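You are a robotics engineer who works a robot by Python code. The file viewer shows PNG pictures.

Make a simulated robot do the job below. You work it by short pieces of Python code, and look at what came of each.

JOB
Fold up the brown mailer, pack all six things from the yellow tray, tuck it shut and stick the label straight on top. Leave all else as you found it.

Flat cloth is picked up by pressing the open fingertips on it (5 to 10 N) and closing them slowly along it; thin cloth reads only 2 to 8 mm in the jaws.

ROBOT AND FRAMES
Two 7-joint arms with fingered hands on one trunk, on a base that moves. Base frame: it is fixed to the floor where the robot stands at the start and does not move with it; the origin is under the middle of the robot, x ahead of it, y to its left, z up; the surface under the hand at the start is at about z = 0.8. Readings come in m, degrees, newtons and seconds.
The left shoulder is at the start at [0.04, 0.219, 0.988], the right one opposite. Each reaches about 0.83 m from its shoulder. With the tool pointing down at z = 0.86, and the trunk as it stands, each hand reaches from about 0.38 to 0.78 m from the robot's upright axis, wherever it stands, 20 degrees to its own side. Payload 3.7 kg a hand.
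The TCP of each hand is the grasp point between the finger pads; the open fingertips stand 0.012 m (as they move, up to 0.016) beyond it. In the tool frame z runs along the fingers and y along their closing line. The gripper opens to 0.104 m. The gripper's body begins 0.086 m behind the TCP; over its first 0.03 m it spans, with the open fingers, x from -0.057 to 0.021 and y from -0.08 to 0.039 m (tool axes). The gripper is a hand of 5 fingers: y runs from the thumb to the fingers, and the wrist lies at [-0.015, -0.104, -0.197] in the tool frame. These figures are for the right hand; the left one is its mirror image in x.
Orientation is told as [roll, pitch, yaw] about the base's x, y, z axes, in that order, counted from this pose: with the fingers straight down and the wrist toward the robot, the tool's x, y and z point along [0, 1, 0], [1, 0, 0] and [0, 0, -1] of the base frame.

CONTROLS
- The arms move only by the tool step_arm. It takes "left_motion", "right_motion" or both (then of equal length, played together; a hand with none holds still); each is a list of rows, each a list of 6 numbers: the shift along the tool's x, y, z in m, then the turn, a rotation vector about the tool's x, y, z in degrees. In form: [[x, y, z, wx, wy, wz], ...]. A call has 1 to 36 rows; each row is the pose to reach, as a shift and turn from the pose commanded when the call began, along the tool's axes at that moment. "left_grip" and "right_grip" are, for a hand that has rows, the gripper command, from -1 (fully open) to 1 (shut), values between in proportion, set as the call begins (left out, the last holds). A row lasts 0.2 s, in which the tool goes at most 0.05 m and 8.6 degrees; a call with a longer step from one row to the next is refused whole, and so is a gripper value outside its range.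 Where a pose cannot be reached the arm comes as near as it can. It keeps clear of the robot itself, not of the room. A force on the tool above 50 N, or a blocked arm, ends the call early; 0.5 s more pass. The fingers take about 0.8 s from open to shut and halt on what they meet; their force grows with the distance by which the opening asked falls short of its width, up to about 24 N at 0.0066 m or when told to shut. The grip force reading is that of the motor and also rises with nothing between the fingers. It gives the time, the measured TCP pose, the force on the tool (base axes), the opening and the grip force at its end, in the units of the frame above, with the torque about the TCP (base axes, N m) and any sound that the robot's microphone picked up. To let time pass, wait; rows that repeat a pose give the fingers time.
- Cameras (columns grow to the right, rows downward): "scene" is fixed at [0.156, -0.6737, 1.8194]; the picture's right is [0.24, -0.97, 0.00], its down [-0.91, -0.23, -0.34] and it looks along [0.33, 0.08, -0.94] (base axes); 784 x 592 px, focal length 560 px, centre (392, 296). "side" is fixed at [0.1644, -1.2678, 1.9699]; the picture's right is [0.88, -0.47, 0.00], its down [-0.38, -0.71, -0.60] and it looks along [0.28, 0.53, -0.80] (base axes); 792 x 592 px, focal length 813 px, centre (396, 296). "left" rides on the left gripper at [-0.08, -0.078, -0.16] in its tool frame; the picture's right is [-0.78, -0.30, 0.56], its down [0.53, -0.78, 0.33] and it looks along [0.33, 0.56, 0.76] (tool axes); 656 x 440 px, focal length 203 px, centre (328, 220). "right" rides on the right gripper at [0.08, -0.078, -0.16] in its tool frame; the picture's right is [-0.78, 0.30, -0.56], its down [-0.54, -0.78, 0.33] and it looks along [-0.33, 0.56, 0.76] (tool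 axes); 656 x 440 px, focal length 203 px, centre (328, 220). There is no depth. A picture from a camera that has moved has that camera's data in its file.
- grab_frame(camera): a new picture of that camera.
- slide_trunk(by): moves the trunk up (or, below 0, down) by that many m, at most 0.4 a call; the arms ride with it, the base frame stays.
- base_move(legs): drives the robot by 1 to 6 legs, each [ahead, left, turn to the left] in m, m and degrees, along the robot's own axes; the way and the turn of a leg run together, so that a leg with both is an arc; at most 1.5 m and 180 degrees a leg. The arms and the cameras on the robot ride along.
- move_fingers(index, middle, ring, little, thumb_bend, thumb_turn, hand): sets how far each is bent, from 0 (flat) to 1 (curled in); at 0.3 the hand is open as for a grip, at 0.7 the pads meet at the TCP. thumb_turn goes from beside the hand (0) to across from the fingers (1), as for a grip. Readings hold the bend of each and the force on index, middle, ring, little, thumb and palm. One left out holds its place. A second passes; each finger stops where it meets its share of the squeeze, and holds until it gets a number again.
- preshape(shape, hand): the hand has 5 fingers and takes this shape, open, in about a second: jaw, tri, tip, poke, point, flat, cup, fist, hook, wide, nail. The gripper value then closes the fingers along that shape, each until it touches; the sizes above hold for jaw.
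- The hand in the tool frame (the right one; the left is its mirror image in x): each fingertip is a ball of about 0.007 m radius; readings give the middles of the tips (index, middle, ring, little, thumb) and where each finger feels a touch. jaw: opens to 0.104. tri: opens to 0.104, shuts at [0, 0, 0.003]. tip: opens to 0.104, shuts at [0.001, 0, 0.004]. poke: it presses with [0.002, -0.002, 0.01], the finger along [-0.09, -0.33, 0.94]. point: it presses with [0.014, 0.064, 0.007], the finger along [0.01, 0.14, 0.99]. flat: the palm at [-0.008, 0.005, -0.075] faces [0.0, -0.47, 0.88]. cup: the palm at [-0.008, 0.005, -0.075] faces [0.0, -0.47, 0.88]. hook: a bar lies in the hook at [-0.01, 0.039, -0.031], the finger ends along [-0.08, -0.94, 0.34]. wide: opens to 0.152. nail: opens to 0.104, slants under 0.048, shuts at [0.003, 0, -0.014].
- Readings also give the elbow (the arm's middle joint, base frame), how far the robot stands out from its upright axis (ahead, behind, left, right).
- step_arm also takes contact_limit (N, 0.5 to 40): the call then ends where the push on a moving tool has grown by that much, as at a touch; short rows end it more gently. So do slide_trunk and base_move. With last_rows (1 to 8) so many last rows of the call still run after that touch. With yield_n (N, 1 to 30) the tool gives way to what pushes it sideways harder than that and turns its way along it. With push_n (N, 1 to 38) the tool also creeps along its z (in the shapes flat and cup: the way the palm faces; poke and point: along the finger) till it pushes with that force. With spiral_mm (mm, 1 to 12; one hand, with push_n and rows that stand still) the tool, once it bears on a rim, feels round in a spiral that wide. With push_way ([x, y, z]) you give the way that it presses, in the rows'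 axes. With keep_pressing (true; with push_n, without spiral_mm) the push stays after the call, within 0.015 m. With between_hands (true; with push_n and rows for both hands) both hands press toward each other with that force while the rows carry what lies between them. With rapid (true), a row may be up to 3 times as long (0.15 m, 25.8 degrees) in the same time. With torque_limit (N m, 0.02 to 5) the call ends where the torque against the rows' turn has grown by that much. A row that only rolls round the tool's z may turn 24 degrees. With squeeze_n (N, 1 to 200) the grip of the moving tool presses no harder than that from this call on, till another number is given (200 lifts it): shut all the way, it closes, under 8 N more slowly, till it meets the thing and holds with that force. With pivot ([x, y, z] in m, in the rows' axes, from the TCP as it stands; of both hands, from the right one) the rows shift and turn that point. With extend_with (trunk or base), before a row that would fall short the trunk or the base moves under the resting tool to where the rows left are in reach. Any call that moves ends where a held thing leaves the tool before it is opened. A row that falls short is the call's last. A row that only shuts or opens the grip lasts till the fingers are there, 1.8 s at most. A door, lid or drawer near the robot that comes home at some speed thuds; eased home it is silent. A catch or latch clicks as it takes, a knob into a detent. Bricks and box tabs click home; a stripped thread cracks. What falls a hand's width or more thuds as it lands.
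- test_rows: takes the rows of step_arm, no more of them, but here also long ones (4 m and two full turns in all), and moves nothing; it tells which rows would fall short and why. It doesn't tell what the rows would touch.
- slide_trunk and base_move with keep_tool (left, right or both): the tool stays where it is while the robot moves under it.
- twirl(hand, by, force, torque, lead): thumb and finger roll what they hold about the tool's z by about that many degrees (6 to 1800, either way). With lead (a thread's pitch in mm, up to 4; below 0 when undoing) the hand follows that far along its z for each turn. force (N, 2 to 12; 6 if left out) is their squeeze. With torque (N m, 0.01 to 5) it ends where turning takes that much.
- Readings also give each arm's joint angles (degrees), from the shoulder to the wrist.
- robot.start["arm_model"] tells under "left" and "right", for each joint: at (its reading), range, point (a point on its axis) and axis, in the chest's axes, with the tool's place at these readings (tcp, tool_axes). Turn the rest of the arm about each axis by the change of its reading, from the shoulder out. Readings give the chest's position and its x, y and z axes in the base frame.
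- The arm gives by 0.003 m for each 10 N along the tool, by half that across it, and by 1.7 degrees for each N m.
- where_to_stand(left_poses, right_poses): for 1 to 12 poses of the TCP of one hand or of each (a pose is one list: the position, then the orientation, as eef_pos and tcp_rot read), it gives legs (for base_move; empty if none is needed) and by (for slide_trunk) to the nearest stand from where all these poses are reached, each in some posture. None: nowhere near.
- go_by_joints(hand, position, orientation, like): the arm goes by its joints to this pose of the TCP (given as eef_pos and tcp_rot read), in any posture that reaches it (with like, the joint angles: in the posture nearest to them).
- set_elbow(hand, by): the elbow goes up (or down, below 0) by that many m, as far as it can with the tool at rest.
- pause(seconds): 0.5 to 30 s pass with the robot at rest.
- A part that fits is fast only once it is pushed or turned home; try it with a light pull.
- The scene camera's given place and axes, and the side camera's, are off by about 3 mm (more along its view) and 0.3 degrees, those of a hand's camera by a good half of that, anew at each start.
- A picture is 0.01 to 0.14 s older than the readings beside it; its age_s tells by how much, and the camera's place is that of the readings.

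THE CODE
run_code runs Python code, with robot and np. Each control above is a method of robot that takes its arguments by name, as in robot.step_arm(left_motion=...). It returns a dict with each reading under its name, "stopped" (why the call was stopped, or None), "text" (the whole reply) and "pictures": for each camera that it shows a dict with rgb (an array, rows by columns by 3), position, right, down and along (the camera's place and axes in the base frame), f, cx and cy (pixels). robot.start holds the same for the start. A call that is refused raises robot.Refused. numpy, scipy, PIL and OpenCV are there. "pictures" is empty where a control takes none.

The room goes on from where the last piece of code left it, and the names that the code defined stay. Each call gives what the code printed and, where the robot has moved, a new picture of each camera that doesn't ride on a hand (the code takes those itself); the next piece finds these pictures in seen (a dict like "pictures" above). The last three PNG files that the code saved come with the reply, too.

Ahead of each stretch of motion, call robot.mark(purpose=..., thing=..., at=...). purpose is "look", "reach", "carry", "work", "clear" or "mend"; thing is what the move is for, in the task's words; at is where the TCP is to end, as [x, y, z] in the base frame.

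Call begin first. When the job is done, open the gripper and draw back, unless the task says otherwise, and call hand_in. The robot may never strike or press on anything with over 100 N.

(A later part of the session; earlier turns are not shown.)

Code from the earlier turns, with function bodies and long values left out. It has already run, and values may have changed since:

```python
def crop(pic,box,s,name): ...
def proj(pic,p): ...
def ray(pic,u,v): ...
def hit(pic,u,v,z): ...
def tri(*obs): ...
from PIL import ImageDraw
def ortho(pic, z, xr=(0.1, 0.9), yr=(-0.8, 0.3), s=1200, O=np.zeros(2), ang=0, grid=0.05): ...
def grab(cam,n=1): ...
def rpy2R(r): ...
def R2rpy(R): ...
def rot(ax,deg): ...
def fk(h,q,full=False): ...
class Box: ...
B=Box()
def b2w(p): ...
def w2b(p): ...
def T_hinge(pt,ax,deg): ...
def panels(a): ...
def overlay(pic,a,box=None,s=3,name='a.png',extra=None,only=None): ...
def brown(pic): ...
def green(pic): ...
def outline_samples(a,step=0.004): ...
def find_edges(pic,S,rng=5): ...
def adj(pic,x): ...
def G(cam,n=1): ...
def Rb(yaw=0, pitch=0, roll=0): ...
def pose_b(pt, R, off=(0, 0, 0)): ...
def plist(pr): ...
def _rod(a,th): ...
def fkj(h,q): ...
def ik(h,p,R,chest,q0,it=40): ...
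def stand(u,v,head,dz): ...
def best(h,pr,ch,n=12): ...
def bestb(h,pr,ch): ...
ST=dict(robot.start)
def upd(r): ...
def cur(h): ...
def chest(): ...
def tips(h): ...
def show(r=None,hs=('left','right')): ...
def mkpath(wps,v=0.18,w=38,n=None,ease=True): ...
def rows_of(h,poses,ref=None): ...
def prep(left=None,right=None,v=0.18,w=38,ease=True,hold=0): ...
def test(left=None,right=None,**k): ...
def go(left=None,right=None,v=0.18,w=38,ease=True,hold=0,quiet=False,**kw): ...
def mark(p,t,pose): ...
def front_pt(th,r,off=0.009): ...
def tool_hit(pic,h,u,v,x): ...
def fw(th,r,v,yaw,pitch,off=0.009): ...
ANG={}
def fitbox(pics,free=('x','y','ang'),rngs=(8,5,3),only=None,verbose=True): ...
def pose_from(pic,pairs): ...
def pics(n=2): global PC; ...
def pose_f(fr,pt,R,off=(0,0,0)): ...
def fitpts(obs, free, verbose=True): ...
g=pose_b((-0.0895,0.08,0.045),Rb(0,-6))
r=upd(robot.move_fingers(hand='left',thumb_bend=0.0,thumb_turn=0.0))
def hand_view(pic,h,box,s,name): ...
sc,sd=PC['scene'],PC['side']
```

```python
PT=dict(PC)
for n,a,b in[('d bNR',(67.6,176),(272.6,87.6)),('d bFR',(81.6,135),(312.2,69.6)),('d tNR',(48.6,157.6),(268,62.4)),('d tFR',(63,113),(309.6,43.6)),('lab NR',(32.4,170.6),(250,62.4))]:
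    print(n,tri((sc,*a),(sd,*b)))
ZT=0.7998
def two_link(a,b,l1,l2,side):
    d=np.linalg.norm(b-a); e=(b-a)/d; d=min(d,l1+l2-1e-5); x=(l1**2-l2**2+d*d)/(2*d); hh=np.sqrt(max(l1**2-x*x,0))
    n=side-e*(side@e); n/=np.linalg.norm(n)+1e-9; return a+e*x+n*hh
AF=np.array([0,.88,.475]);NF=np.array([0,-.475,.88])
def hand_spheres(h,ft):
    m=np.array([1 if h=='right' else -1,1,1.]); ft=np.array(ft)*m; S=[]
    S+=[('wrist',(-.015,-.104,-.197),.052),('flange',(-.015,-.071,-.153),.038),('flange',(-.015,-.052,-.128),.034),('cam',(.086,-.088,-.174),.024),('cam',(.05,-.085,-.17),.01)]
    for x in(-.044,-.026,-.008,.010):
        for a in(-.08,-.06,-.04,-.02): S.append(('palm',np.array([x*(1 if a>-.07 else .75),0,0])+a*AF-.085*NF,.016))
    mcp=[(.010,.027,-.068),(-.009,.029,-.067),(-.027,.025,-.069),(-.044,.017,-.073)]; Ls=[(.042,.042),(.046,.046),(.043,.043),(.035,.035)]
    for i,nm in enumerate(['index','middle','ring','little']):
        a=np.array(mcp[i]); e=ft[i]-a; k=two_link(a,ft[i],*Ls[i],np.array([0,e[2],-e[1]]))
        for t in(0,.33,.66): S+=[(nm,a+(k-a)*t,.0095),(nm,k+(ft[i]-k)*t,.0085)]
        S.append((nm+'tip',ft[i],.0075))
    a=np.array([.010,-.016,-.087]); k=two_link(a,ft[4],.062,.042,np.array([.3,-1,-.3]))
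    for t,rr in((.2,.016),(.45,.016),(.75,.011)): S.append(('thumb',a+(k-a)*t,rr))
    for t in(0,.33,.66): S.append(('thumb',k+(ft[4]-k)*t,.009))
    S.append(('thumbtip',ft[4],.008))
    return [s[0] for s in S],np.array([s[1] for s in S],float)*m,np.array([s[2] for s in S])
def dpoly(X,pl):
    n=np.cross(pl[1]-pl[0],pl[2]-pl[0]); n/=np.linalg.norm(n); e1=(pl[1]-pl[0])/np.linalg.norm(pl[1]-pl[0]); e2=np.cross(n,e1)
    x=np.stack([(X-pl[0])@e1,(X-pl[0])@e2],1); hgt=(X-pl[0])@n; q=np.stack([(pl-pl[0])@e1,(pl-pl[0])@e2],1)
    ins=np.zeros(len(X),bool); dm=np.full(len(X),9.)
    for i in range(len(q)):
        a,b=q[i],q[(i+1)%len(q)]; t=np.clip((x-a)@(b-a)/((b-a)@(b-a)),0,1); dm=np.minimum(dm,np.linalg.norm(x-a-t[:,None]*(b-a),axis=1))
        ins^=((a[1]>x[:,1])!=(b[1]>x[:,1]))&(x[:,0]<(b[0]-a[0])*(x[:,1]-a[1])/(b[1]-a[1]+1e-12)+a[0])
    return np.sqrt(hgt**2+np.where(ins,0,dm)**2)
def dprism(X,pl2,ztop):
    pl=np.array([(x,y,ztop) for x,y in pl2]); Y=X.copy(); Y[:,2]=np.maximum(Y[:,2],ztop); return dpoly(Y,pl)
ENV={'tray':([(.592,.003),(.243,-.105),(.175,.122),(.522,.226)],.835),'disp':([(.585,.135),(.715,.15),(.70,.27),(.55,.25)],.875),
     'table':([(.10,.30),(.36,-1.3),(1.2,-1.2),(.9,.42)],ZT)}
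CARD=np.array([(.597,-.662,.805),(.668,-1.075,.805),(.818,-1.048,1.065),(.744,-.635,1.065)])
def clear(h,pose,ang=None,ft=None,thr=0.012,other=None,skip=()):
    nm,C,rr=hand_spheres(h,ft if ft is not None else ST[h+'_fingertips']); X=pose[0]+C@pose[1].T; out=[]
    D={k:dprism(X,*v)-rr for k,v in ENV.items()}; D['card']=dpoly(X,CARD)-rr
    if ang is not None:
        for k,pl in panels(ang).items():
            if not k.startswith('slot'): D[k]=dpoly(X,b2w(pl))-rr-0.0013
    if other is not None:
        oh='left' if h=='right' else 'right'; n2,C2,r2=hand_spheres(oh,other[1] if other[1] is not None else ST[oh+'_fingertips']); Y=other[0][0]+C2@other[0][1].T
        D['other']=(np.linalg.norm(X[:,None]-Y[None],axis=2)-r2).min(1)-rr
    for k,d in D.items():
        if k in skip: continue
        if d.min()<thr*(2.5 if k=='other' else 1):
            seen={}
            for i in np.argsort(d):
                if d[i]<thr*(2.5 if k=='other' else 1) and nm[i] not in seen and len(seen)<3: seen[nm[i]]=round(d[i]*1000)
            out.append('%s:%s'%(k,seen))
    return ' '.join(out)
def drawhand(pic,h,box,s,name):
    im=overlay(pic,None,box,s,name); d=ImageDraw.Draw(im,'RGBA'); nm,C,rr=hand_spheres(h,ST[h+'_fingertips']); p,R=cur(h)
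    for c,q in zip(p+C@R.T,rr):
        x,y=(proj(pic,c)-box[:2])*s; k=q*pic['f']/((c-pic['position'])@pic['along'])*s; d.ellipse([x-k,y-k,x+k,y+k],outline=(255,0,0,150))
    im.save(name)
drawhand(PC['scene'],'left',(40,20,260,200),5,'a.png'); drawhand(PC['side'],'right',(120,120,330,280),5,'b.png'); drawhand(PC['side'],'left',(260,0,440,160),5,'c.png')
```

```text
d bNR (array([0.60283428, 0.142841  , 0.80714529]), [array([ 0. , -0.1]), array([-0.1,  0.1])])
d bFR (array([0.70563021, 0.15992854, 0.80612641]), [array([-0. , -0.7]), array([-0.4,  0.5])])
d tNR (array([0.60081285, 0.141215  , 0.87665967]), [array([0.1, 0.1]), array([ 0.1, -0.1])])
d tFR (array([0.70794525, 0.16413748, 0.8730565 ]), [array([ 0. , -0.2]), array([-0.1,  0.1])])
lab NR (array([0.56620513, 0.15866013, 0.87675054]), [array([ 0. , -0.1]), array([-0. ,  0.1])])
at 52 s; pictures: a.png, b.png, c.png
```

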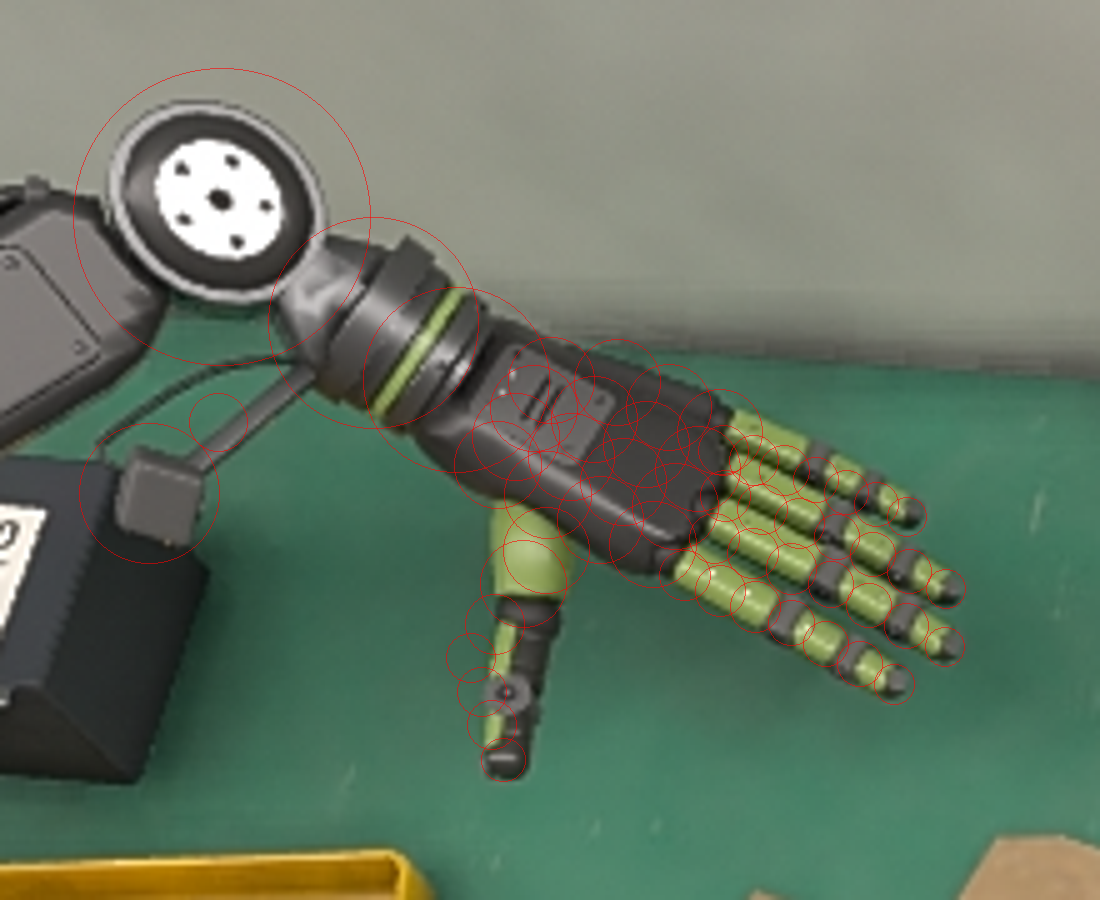

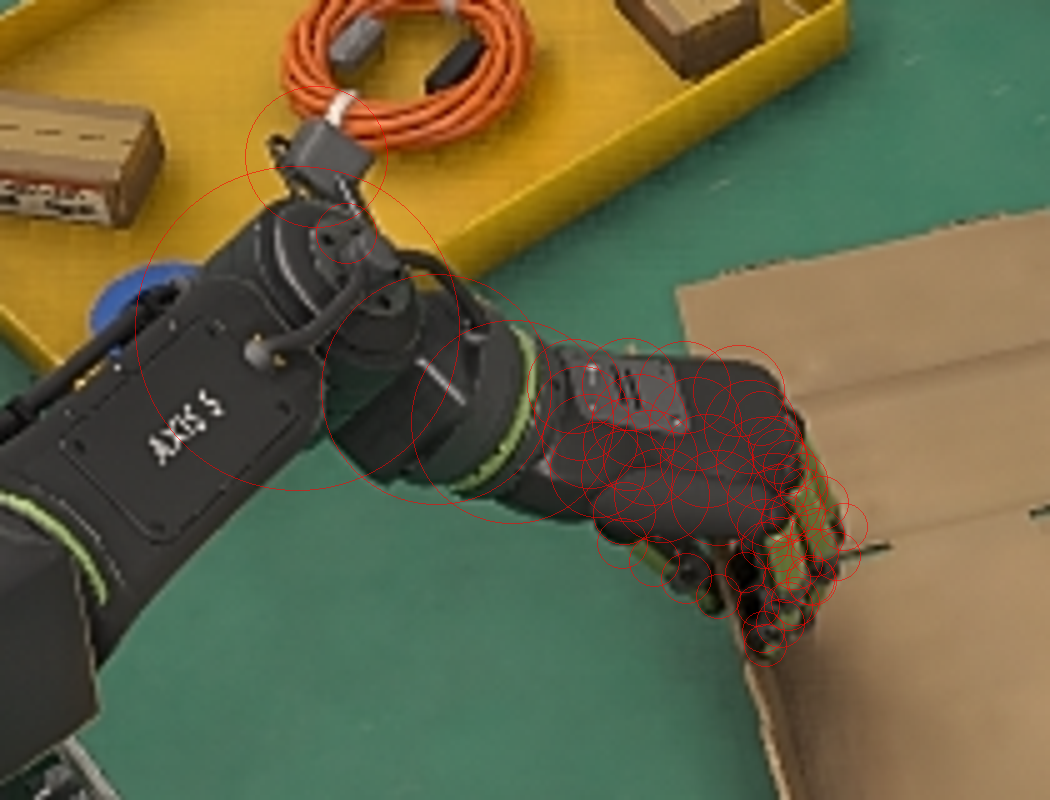

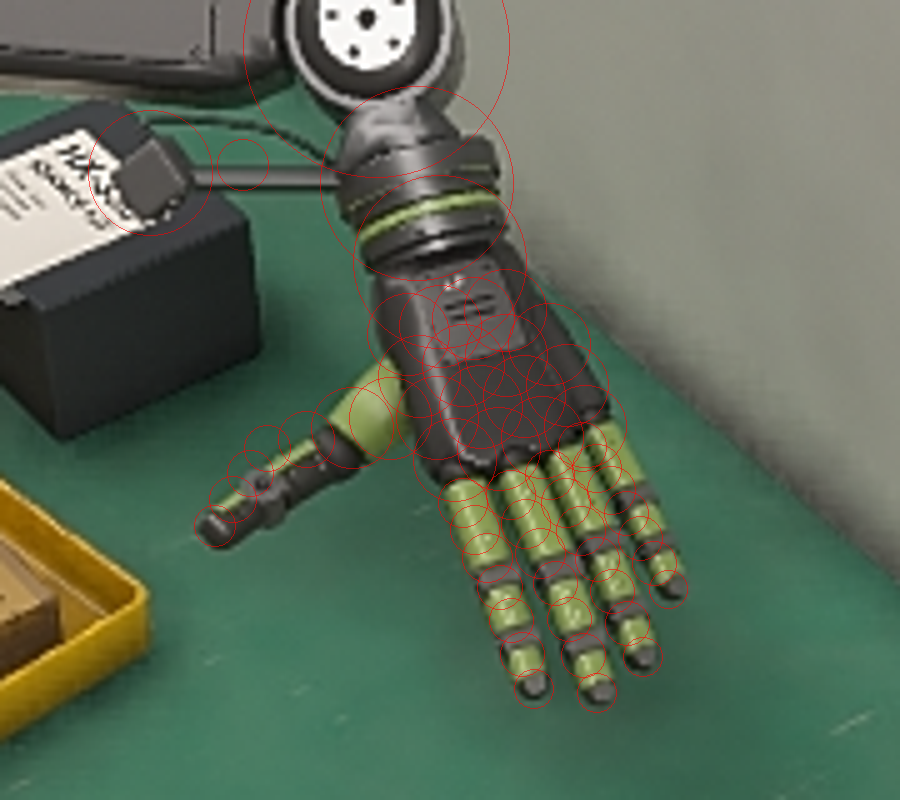

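```python
def two_link(a,b,l1,l2,side):
    if l1==.062: l1,l2=.058,.040
    d=np.linalg.norm(b-a); e=(b-a)/d; d=min(d,l1+l2-1e-5); x=(l1**2-l2**2+d*d)/(2*d); hh=np.sqrt(max(l1**2-x*x,0))
    n=side-e*(side@e); n/=np.linalg.norm(n)+1e-9; return a+e*x+n*hh
def Tm(p,R): T=np.eye(4); T[:3,:3]=R; T[:3,3]=p; return T
def Tfr(fr): return Tm(fr[0],rot('z',fr[1]))
def unT(T): return T[:3,3].copy(),T[:3,:3].copy()
fitbox(PC.values(),('x','y','ang'),(5,3),only=['lid','tuck','dL','dR','ebL','ebR','iL','iR'])
Tg=np.linalg.inv(Tfr((B.O,B.ang)))@Tm(*cur('right'))   # grip in box frame
B1=(np.array([0.395,-0.40,0.8025]),-10.)
def tilt(rl,pt): return T_hinge([0.394,0,0],[0,1,0],pt)@T_hinge([0,-0.18,0],[1,0,0],rl)
mid=((B.O+B1[0])/2,(B.ang+B1[1])/2)
w1=unT(Tfr(mid)@tilt(3,2.2)@Tg); w2=unT(Tfr(B1)@tilt(8,3)@Tg)
test(right=[w1,w2],v=0.07)
mark('carry','brown mailer',w2)
r=go(right=[w1,w2],v=0.07,hold=1); print(ST['right_fingertips'],ST['right_touch'])
pics(); overlay(PC['left'],None,None,2,'b.png'); overlay(PC['right'],None,None,2,'a.png')
```

```text
O [ 0.4913 -0.389   0.8025] ang -10.33 {'front': 83.5, 'efL': np.float64(-7.8), 'efR': -8} n [354, 280, 153, 220] med 0.26
10 rows: every row is in reach
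right fingertips at the last pose, as now bent (base frame): [[0.328, -0.308, 0.907], [0.326, -0.325, 0.906], [0.322, -0.341, 0.906], [0.317, -0.357, 0.916], [0.315, -0.311, 0.907]]
stopped: None | t 55.0 | []
   ["right joints allow a turn about the tool's z of: [120.0, -30.0]"]
right tcp_b [-0.1792  0.0445  0.1082] rpy_b [ 7.9 -2.7 -0.1] F_b [ 0.5 -1.1 -0.5] w 0.0001 ff [10.3, 3.9, 2.0, 1.3, 17.1, 0.1] q [ 104.   22. -106.  119.   58.  -54.   81.]
[[0.0066, 0.0049, 0.0046], [-0.0117, 0.0048, 0.0025], [-0.0271, 0.0039, -0.0008], [-0.0428, 0.0016, -0.0126], [-0.0006, -0.008, 0.0036]] [[0.0058, 0.0013, 0.0038], [-0.011, -0.0001, 0.0033], [-0.0275, -0.002, -0.0001], [-0.0437, -0.003, -0.0116], [-0.0007, -0.0032, 0.0025]]
at 55 s; pictures: scene, side, b.png, a.png
```

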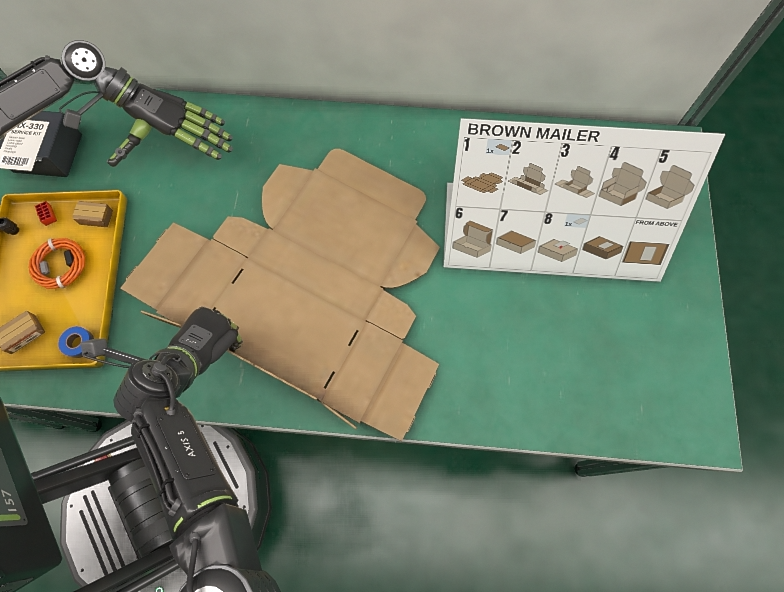

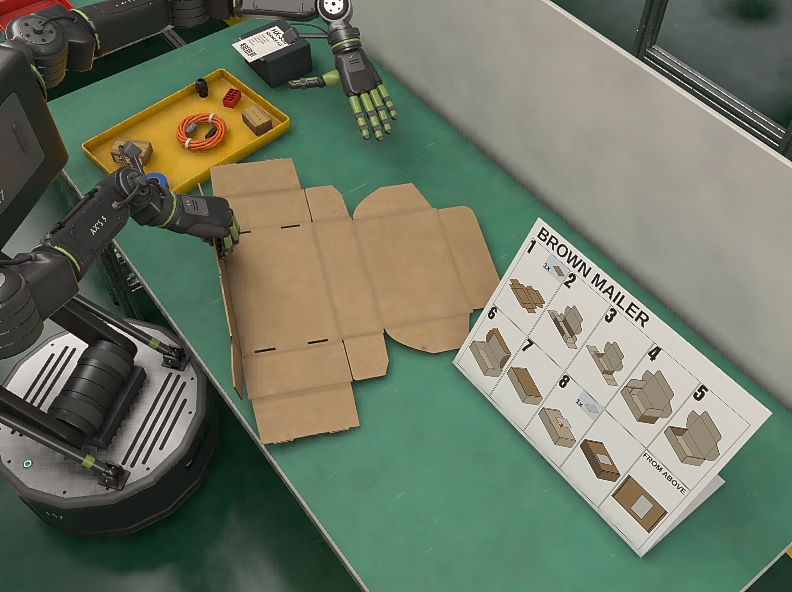

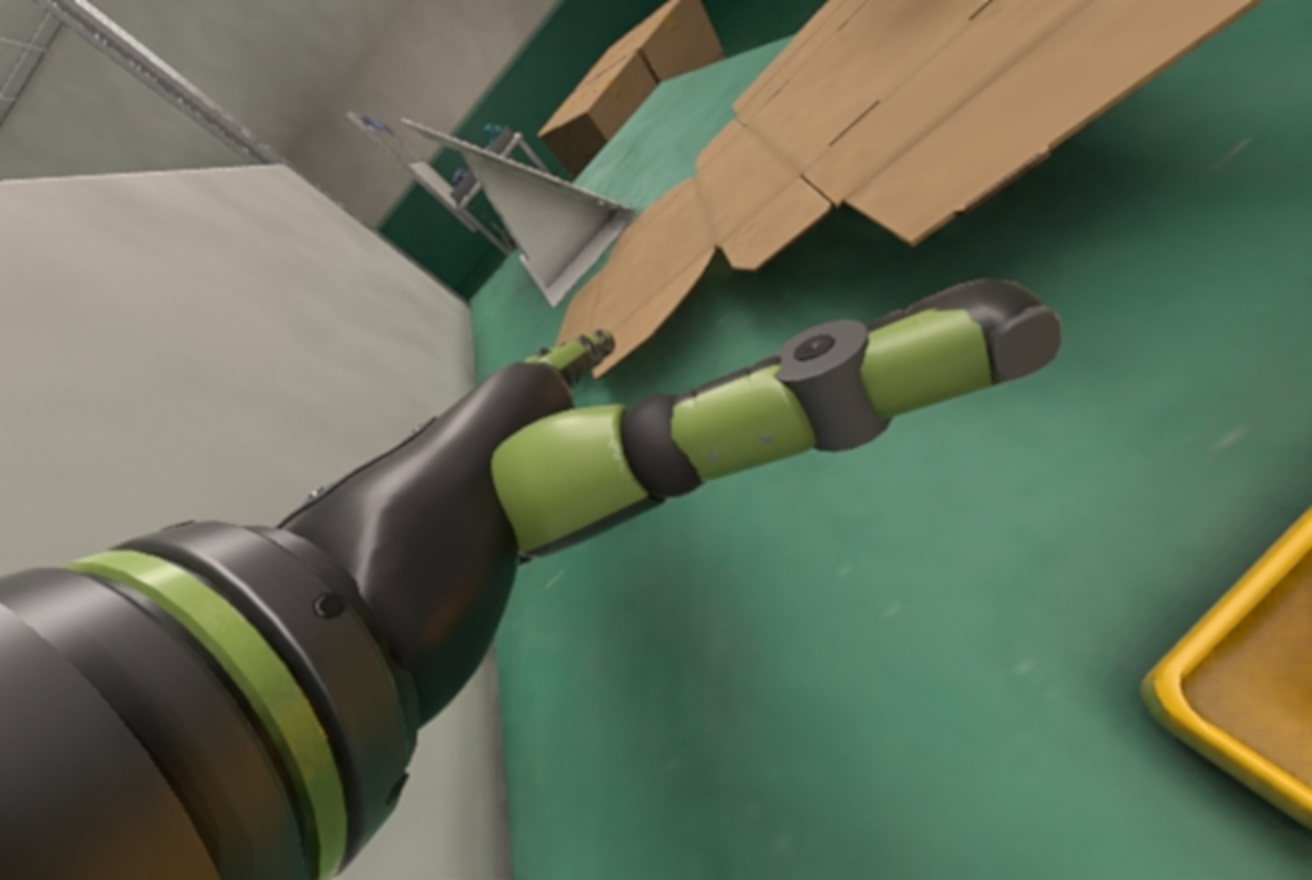

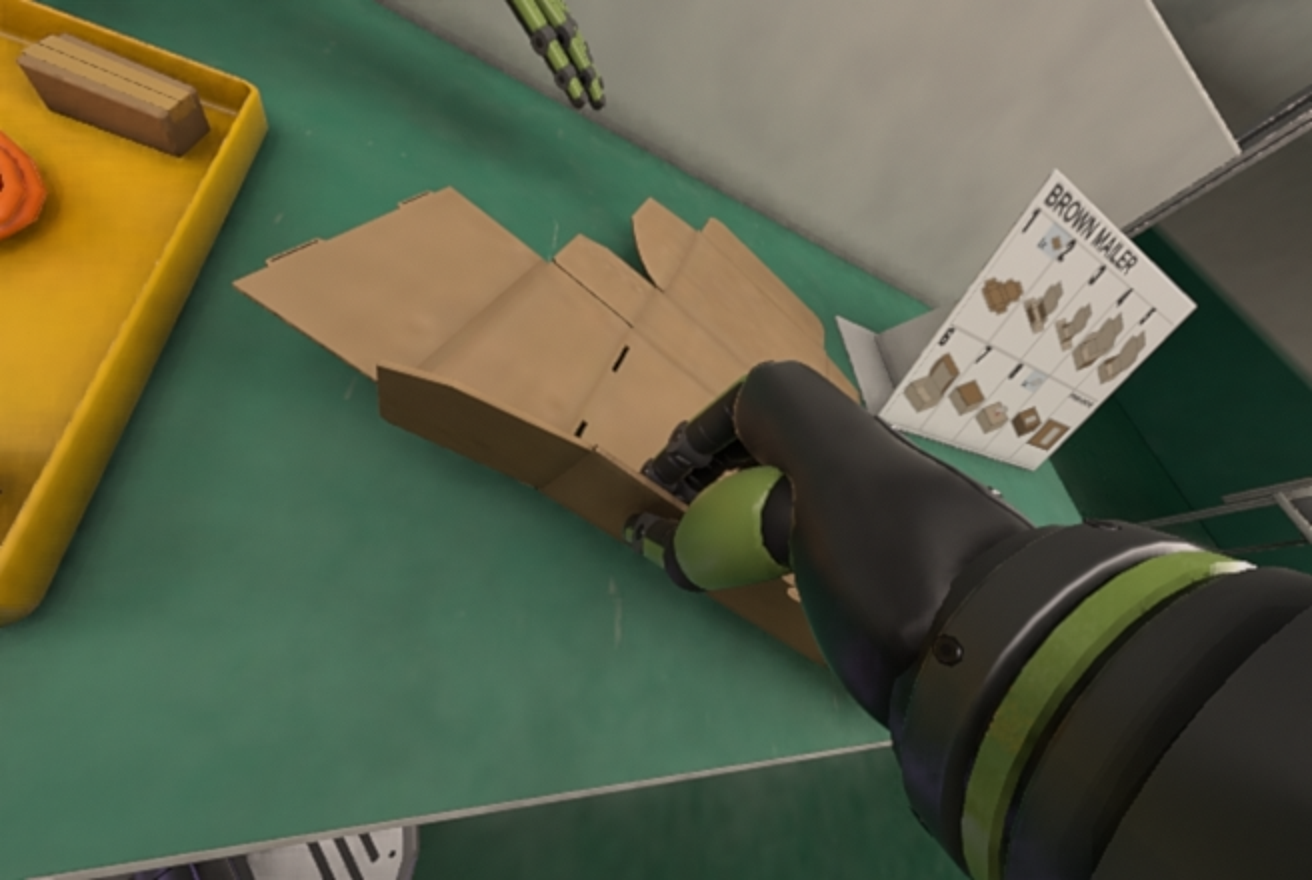

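```python
B.O=B1[0].copy();B.ang=B1[1]
sc,sd,L,Rr=[PC[k] for k in('scene','side','left','right')]
for n,o in[('dust far',[(sc,279,165),(sd,413,184),(L,298,189),(Rr,325.5,99)]),('ear',[(sc,231,217),(sd,334,186),(L,377,134.5),(Rr,290,117.5)]),('side b',[(sc,173,223),(sd,290,158),(L,456.5,122),(Rr,225,93.5)]),('side f',[(sc,122,288),(sd,211,166),(Rr,117,142)]),('R side f',[(sc,402,440),(sd,261,443)]),('R dust',[(sc,439,249),(sd,467,350)])]:
    p,e=tri(*o); print(n,np.round(w2b(p),4),e)
print(ST['left_fingertips'],ST['left_bend'])
IX=np.array(ST['left_fingertips'][0])
path=[pose_b((0.215,0.235,0.05),Rb(-85,-17),IX),pose_b((0.205,0.20,0.014),Rb(-87,-21),IX),pose_b((0.195,0.15,0.013),Rb(-90,-22),IX),pose_b((0.19,0.095,0.013),Rb(-90,-22),IX)]
for q in path: print(clear('left',q), np.round(w2b(q[0]+q[1]@ST['left_fingertips'][4]),3))
test(left=path,v=0.1)
```

```text
dust far [0.2983 0.161  0.0425] [array([ 1.2, -0.5]), array([-1.1, -0.5]), array([-0.4, -0. ]), array([-0.5,  0.5])]
ear [0.1494 0.1881 0.0549] [array([-1.1, -0.6]), array([-0.6,  0.2]), array([-1.2,  0.7]), array([0.8, 1.3])]
side b [0.0881 0.2712 0.0705] [array([ 0.1, -0.3]), array([ 1.1, -0. ]), array([ 1., -2.]), array([-1. ,  0.8])]
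side f [-0.0644  0.2763  0.0874] [array([-0.7, -0.6]), array([-0.4,  0.7]), array([1.5, 0.1])]
R side f [-0.0951 -0.2838  0.0266] [array([-0.1,  0.5]), array([ 0.5, -0.3])]
R dust [ 0.2801 -0.1989 -0.0097] [array([-0.1,  0.4]), array([ 0.4, -0.3])]
[[-0.0109, 0.0965, -0.0225], [0.011, 0.1069, -0.0201], [0.0339, 0.0976, -0.0243], [0.0542, 0.0758, -0.037], [-0.1072, -0.046, -0.0899]] [0.0, 0.0, 0.0, 0.0, 0.0, 0.0]
 [0.105 0.382 0.073]
table:{'indextip': 9, 'middletip': 11, 'ringtip': 11} [0.101 0.352 0.026]
table:{'indextip': 8, 'middletip': 10, 'ringtip': 10} [0.099 0.307 0.022]
table:{'indextip': 8, 'middletip': 10, 'ringtip': 10} [0.094 0.252 0.022]
13 rows: every row is in reach
left fingertips at the last pose, as now bent (base frame): [[0.599, -0.339, 0.815], [0.619, -0.354, 0.816], [0.643, -0.349, 0.817], [0.669, -0.328, 0.821], [0.532, -0.168, 0.824]]
at 55 s; pictures: scene, side
```

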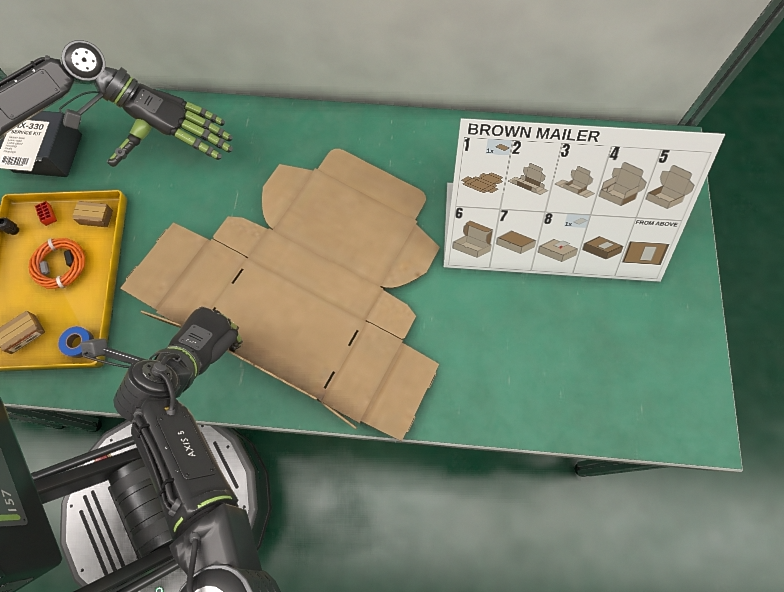

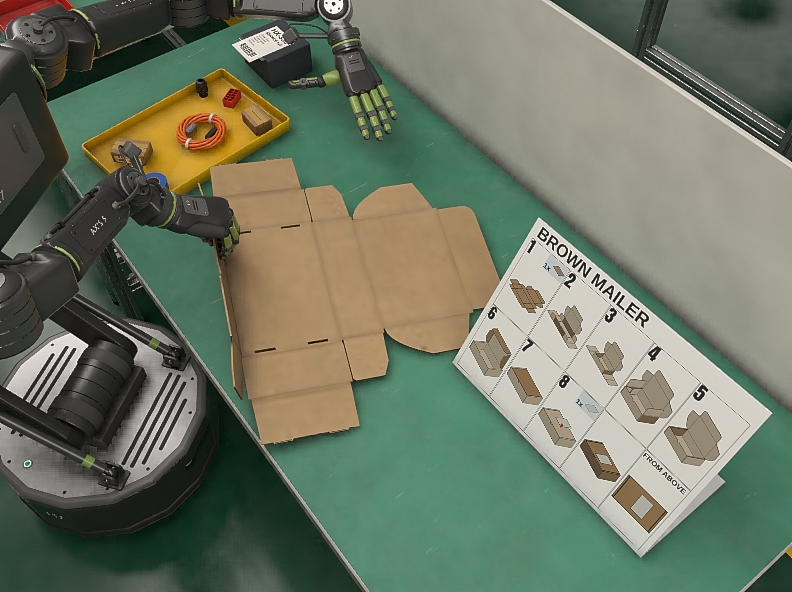

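```python
piv=b2w([-0.084,0.08,0]); B.ang=-13.; B.O=piv-rot('z',B.ang)@np.array([-0.084,0.08,0])
path=[pose_b((0.22,0.25,0.055),Rb(-82,-17),IX),pose_b((0.213,0.21,0.014),Rb(-85,-21),IX),pose_b((0.207,0.15,0.011),Rb(-88,-22),IX),pose_b((0.205,0.092,0.011),Rb(-88,-22),IX)]
for q in path: print(clear('left',q), np.round(w2b(q[0]+q[1]@ST['left_fingertips'][4]),3))
test(left=path,v=0.1)
mark('reach','brown mailer lid',path[-1])
r=go(left=path,v=0.1); print(tips('left'))
pics(); overlay(PC['left'],None,None,2,'b.png'); overlay(PC['right'],None,None,2,'a.png')
```

```text
[0.103 0.391 0.078]
table:{'indextip': 9, 'middletip': 11, 'ringtip': 11} [0.103 0.358 0.026]
table:{'indextip': 6, 'middletip': 8, 'ringtip': 8} [0.105 0.304 0.02 ]
table:{'indextip': 6, 'middletip': 8, 'ringtip': 8} [0.103 0.246 0.02 ]
14 rows: every row is in reach
left fingertips at the last pose, as now bent (base frame): [[0.611, -0.36, 0.813], [0.631, -0.374, 0.814], [0.654, -0.37, 0.815], [0.681, -0.349, 0.819], [0.547, -0.188, 0.822]]
stopped: None | t 58.2 | []
   ["left joints allow a turn about the tool's z of: [10.0, -40.0]"]
left tcp_b [ 0.2144  0.174  -0.0459] rpy_b [ -0.2 -21.7 -88.2] F_b [-0.5  0.2 -0.2] w 0.1687 ff [0.1, 0.3, 0.1, 0.0, 0.0, 0.1] q [ 57.  42. -62.  43. 132. -58. -87.]
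[[0.20618041 0.0923445  0.01072127]
 [0.22839337 0.08245872 0.0122657 ]
 [0.24929561 0.09272936 0.01288248]
 [0.27052859 0.11888914 0.01632871]
 [0.10521815 0.24669582 0.02096784]]
at 58 s; pictures: scene, side, b.png, a.png
```

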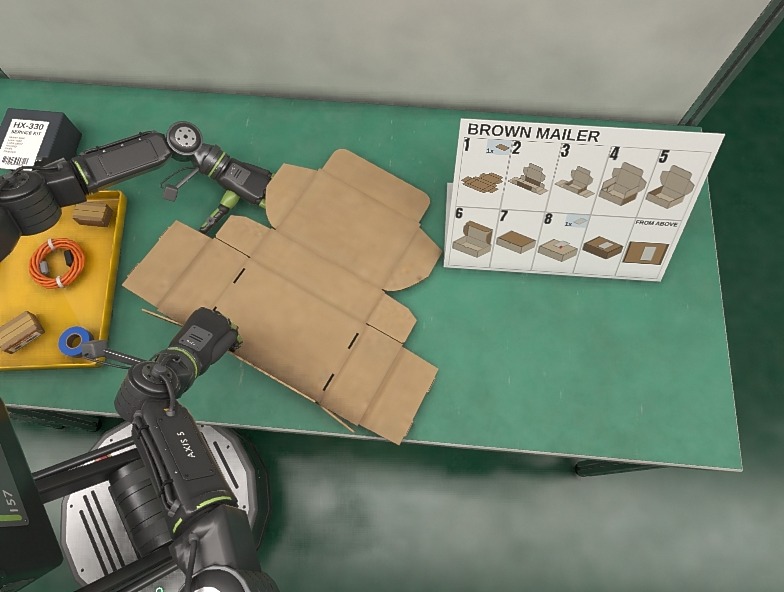

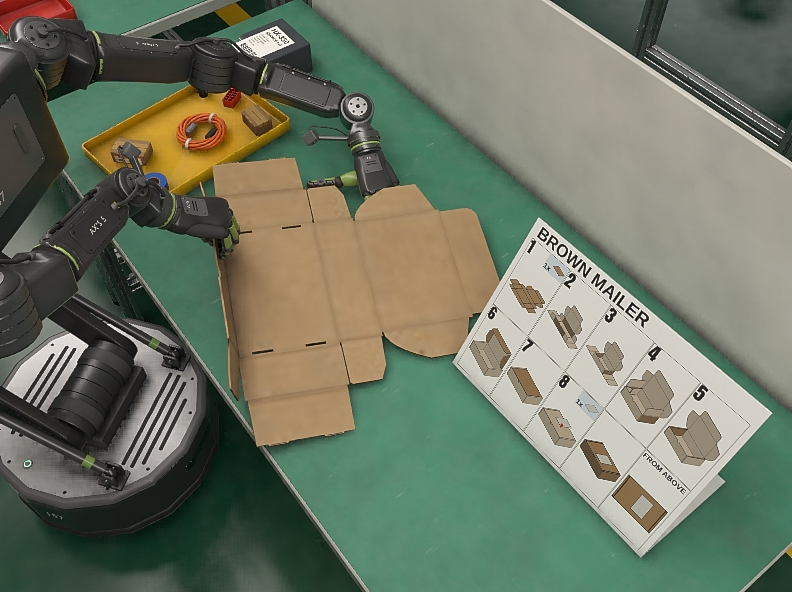

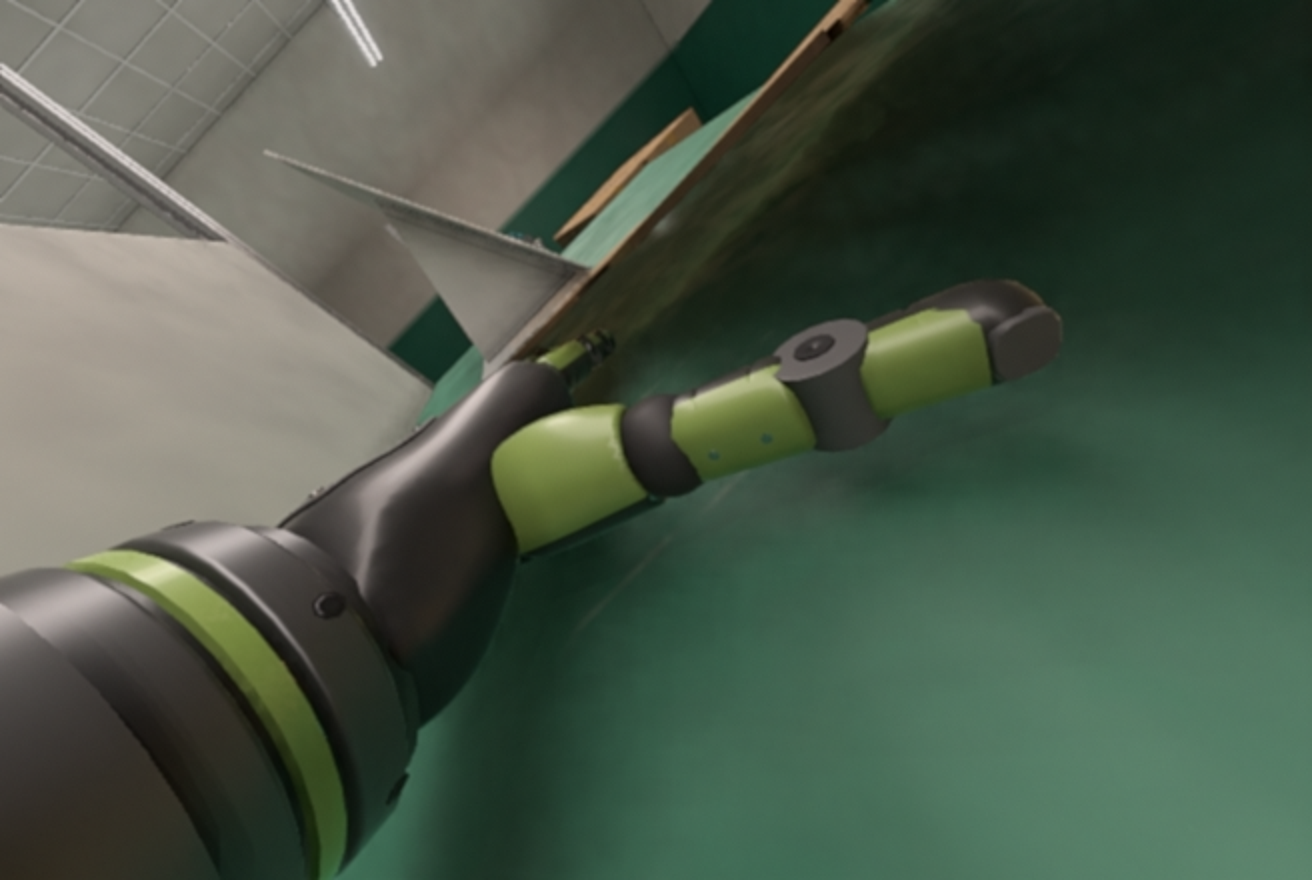

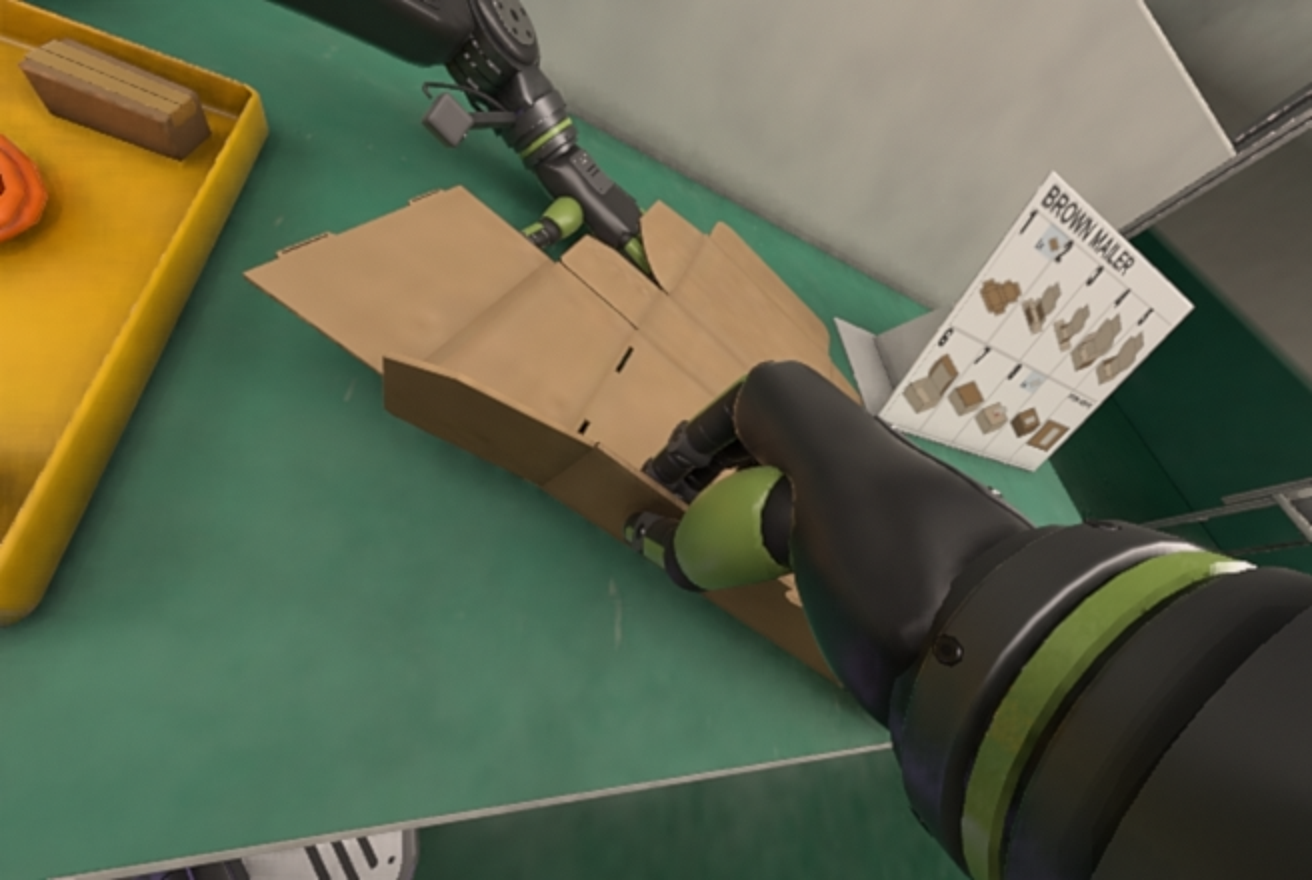

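```python
dn=unT(Tfr((B1[0],B1[1]))@Tg)
mark('carry','brown mailer',dn)
r=go(right=[dn],v=0.06)
pics()
fitbox([PC['scene'],PC['side']],('x','y','ang'),(12,8,5,3),only=['iR','oR','ebR'])
overlay(PC['scene'],ANG,(110,130,460,460),4,'a.png'); overlay(PC['right'],ANG,None,2,'b.png');overlay(PC['left'],ANG,None,2,'c.png')
```

```text
stopped: None | t 60.1 | []
   ["right joints allow a turn about the tool's z of: [110.0, -40.0]"]
right tcp_b [-0.0897  0.08    0.047 ] rpy_b [ 0.2 -5.9  3.9] F_b [-0.4  0.6 -0.3] w 0.0001 ff [11.6, 4.8, 1.0, 0.1, 17.2, 0.1] q [  98.   16. -112.  120.   40.  -61.   90.]
O [ 0.378  -0.3959  0.8025] ang -10.76 {'front': 83.5, 'efL': np.float64(-7.8), 'efR': -8} n [15, 28] med 0.37
at 60 s; pictures: scene, side, a.png, b.png, c.png
```

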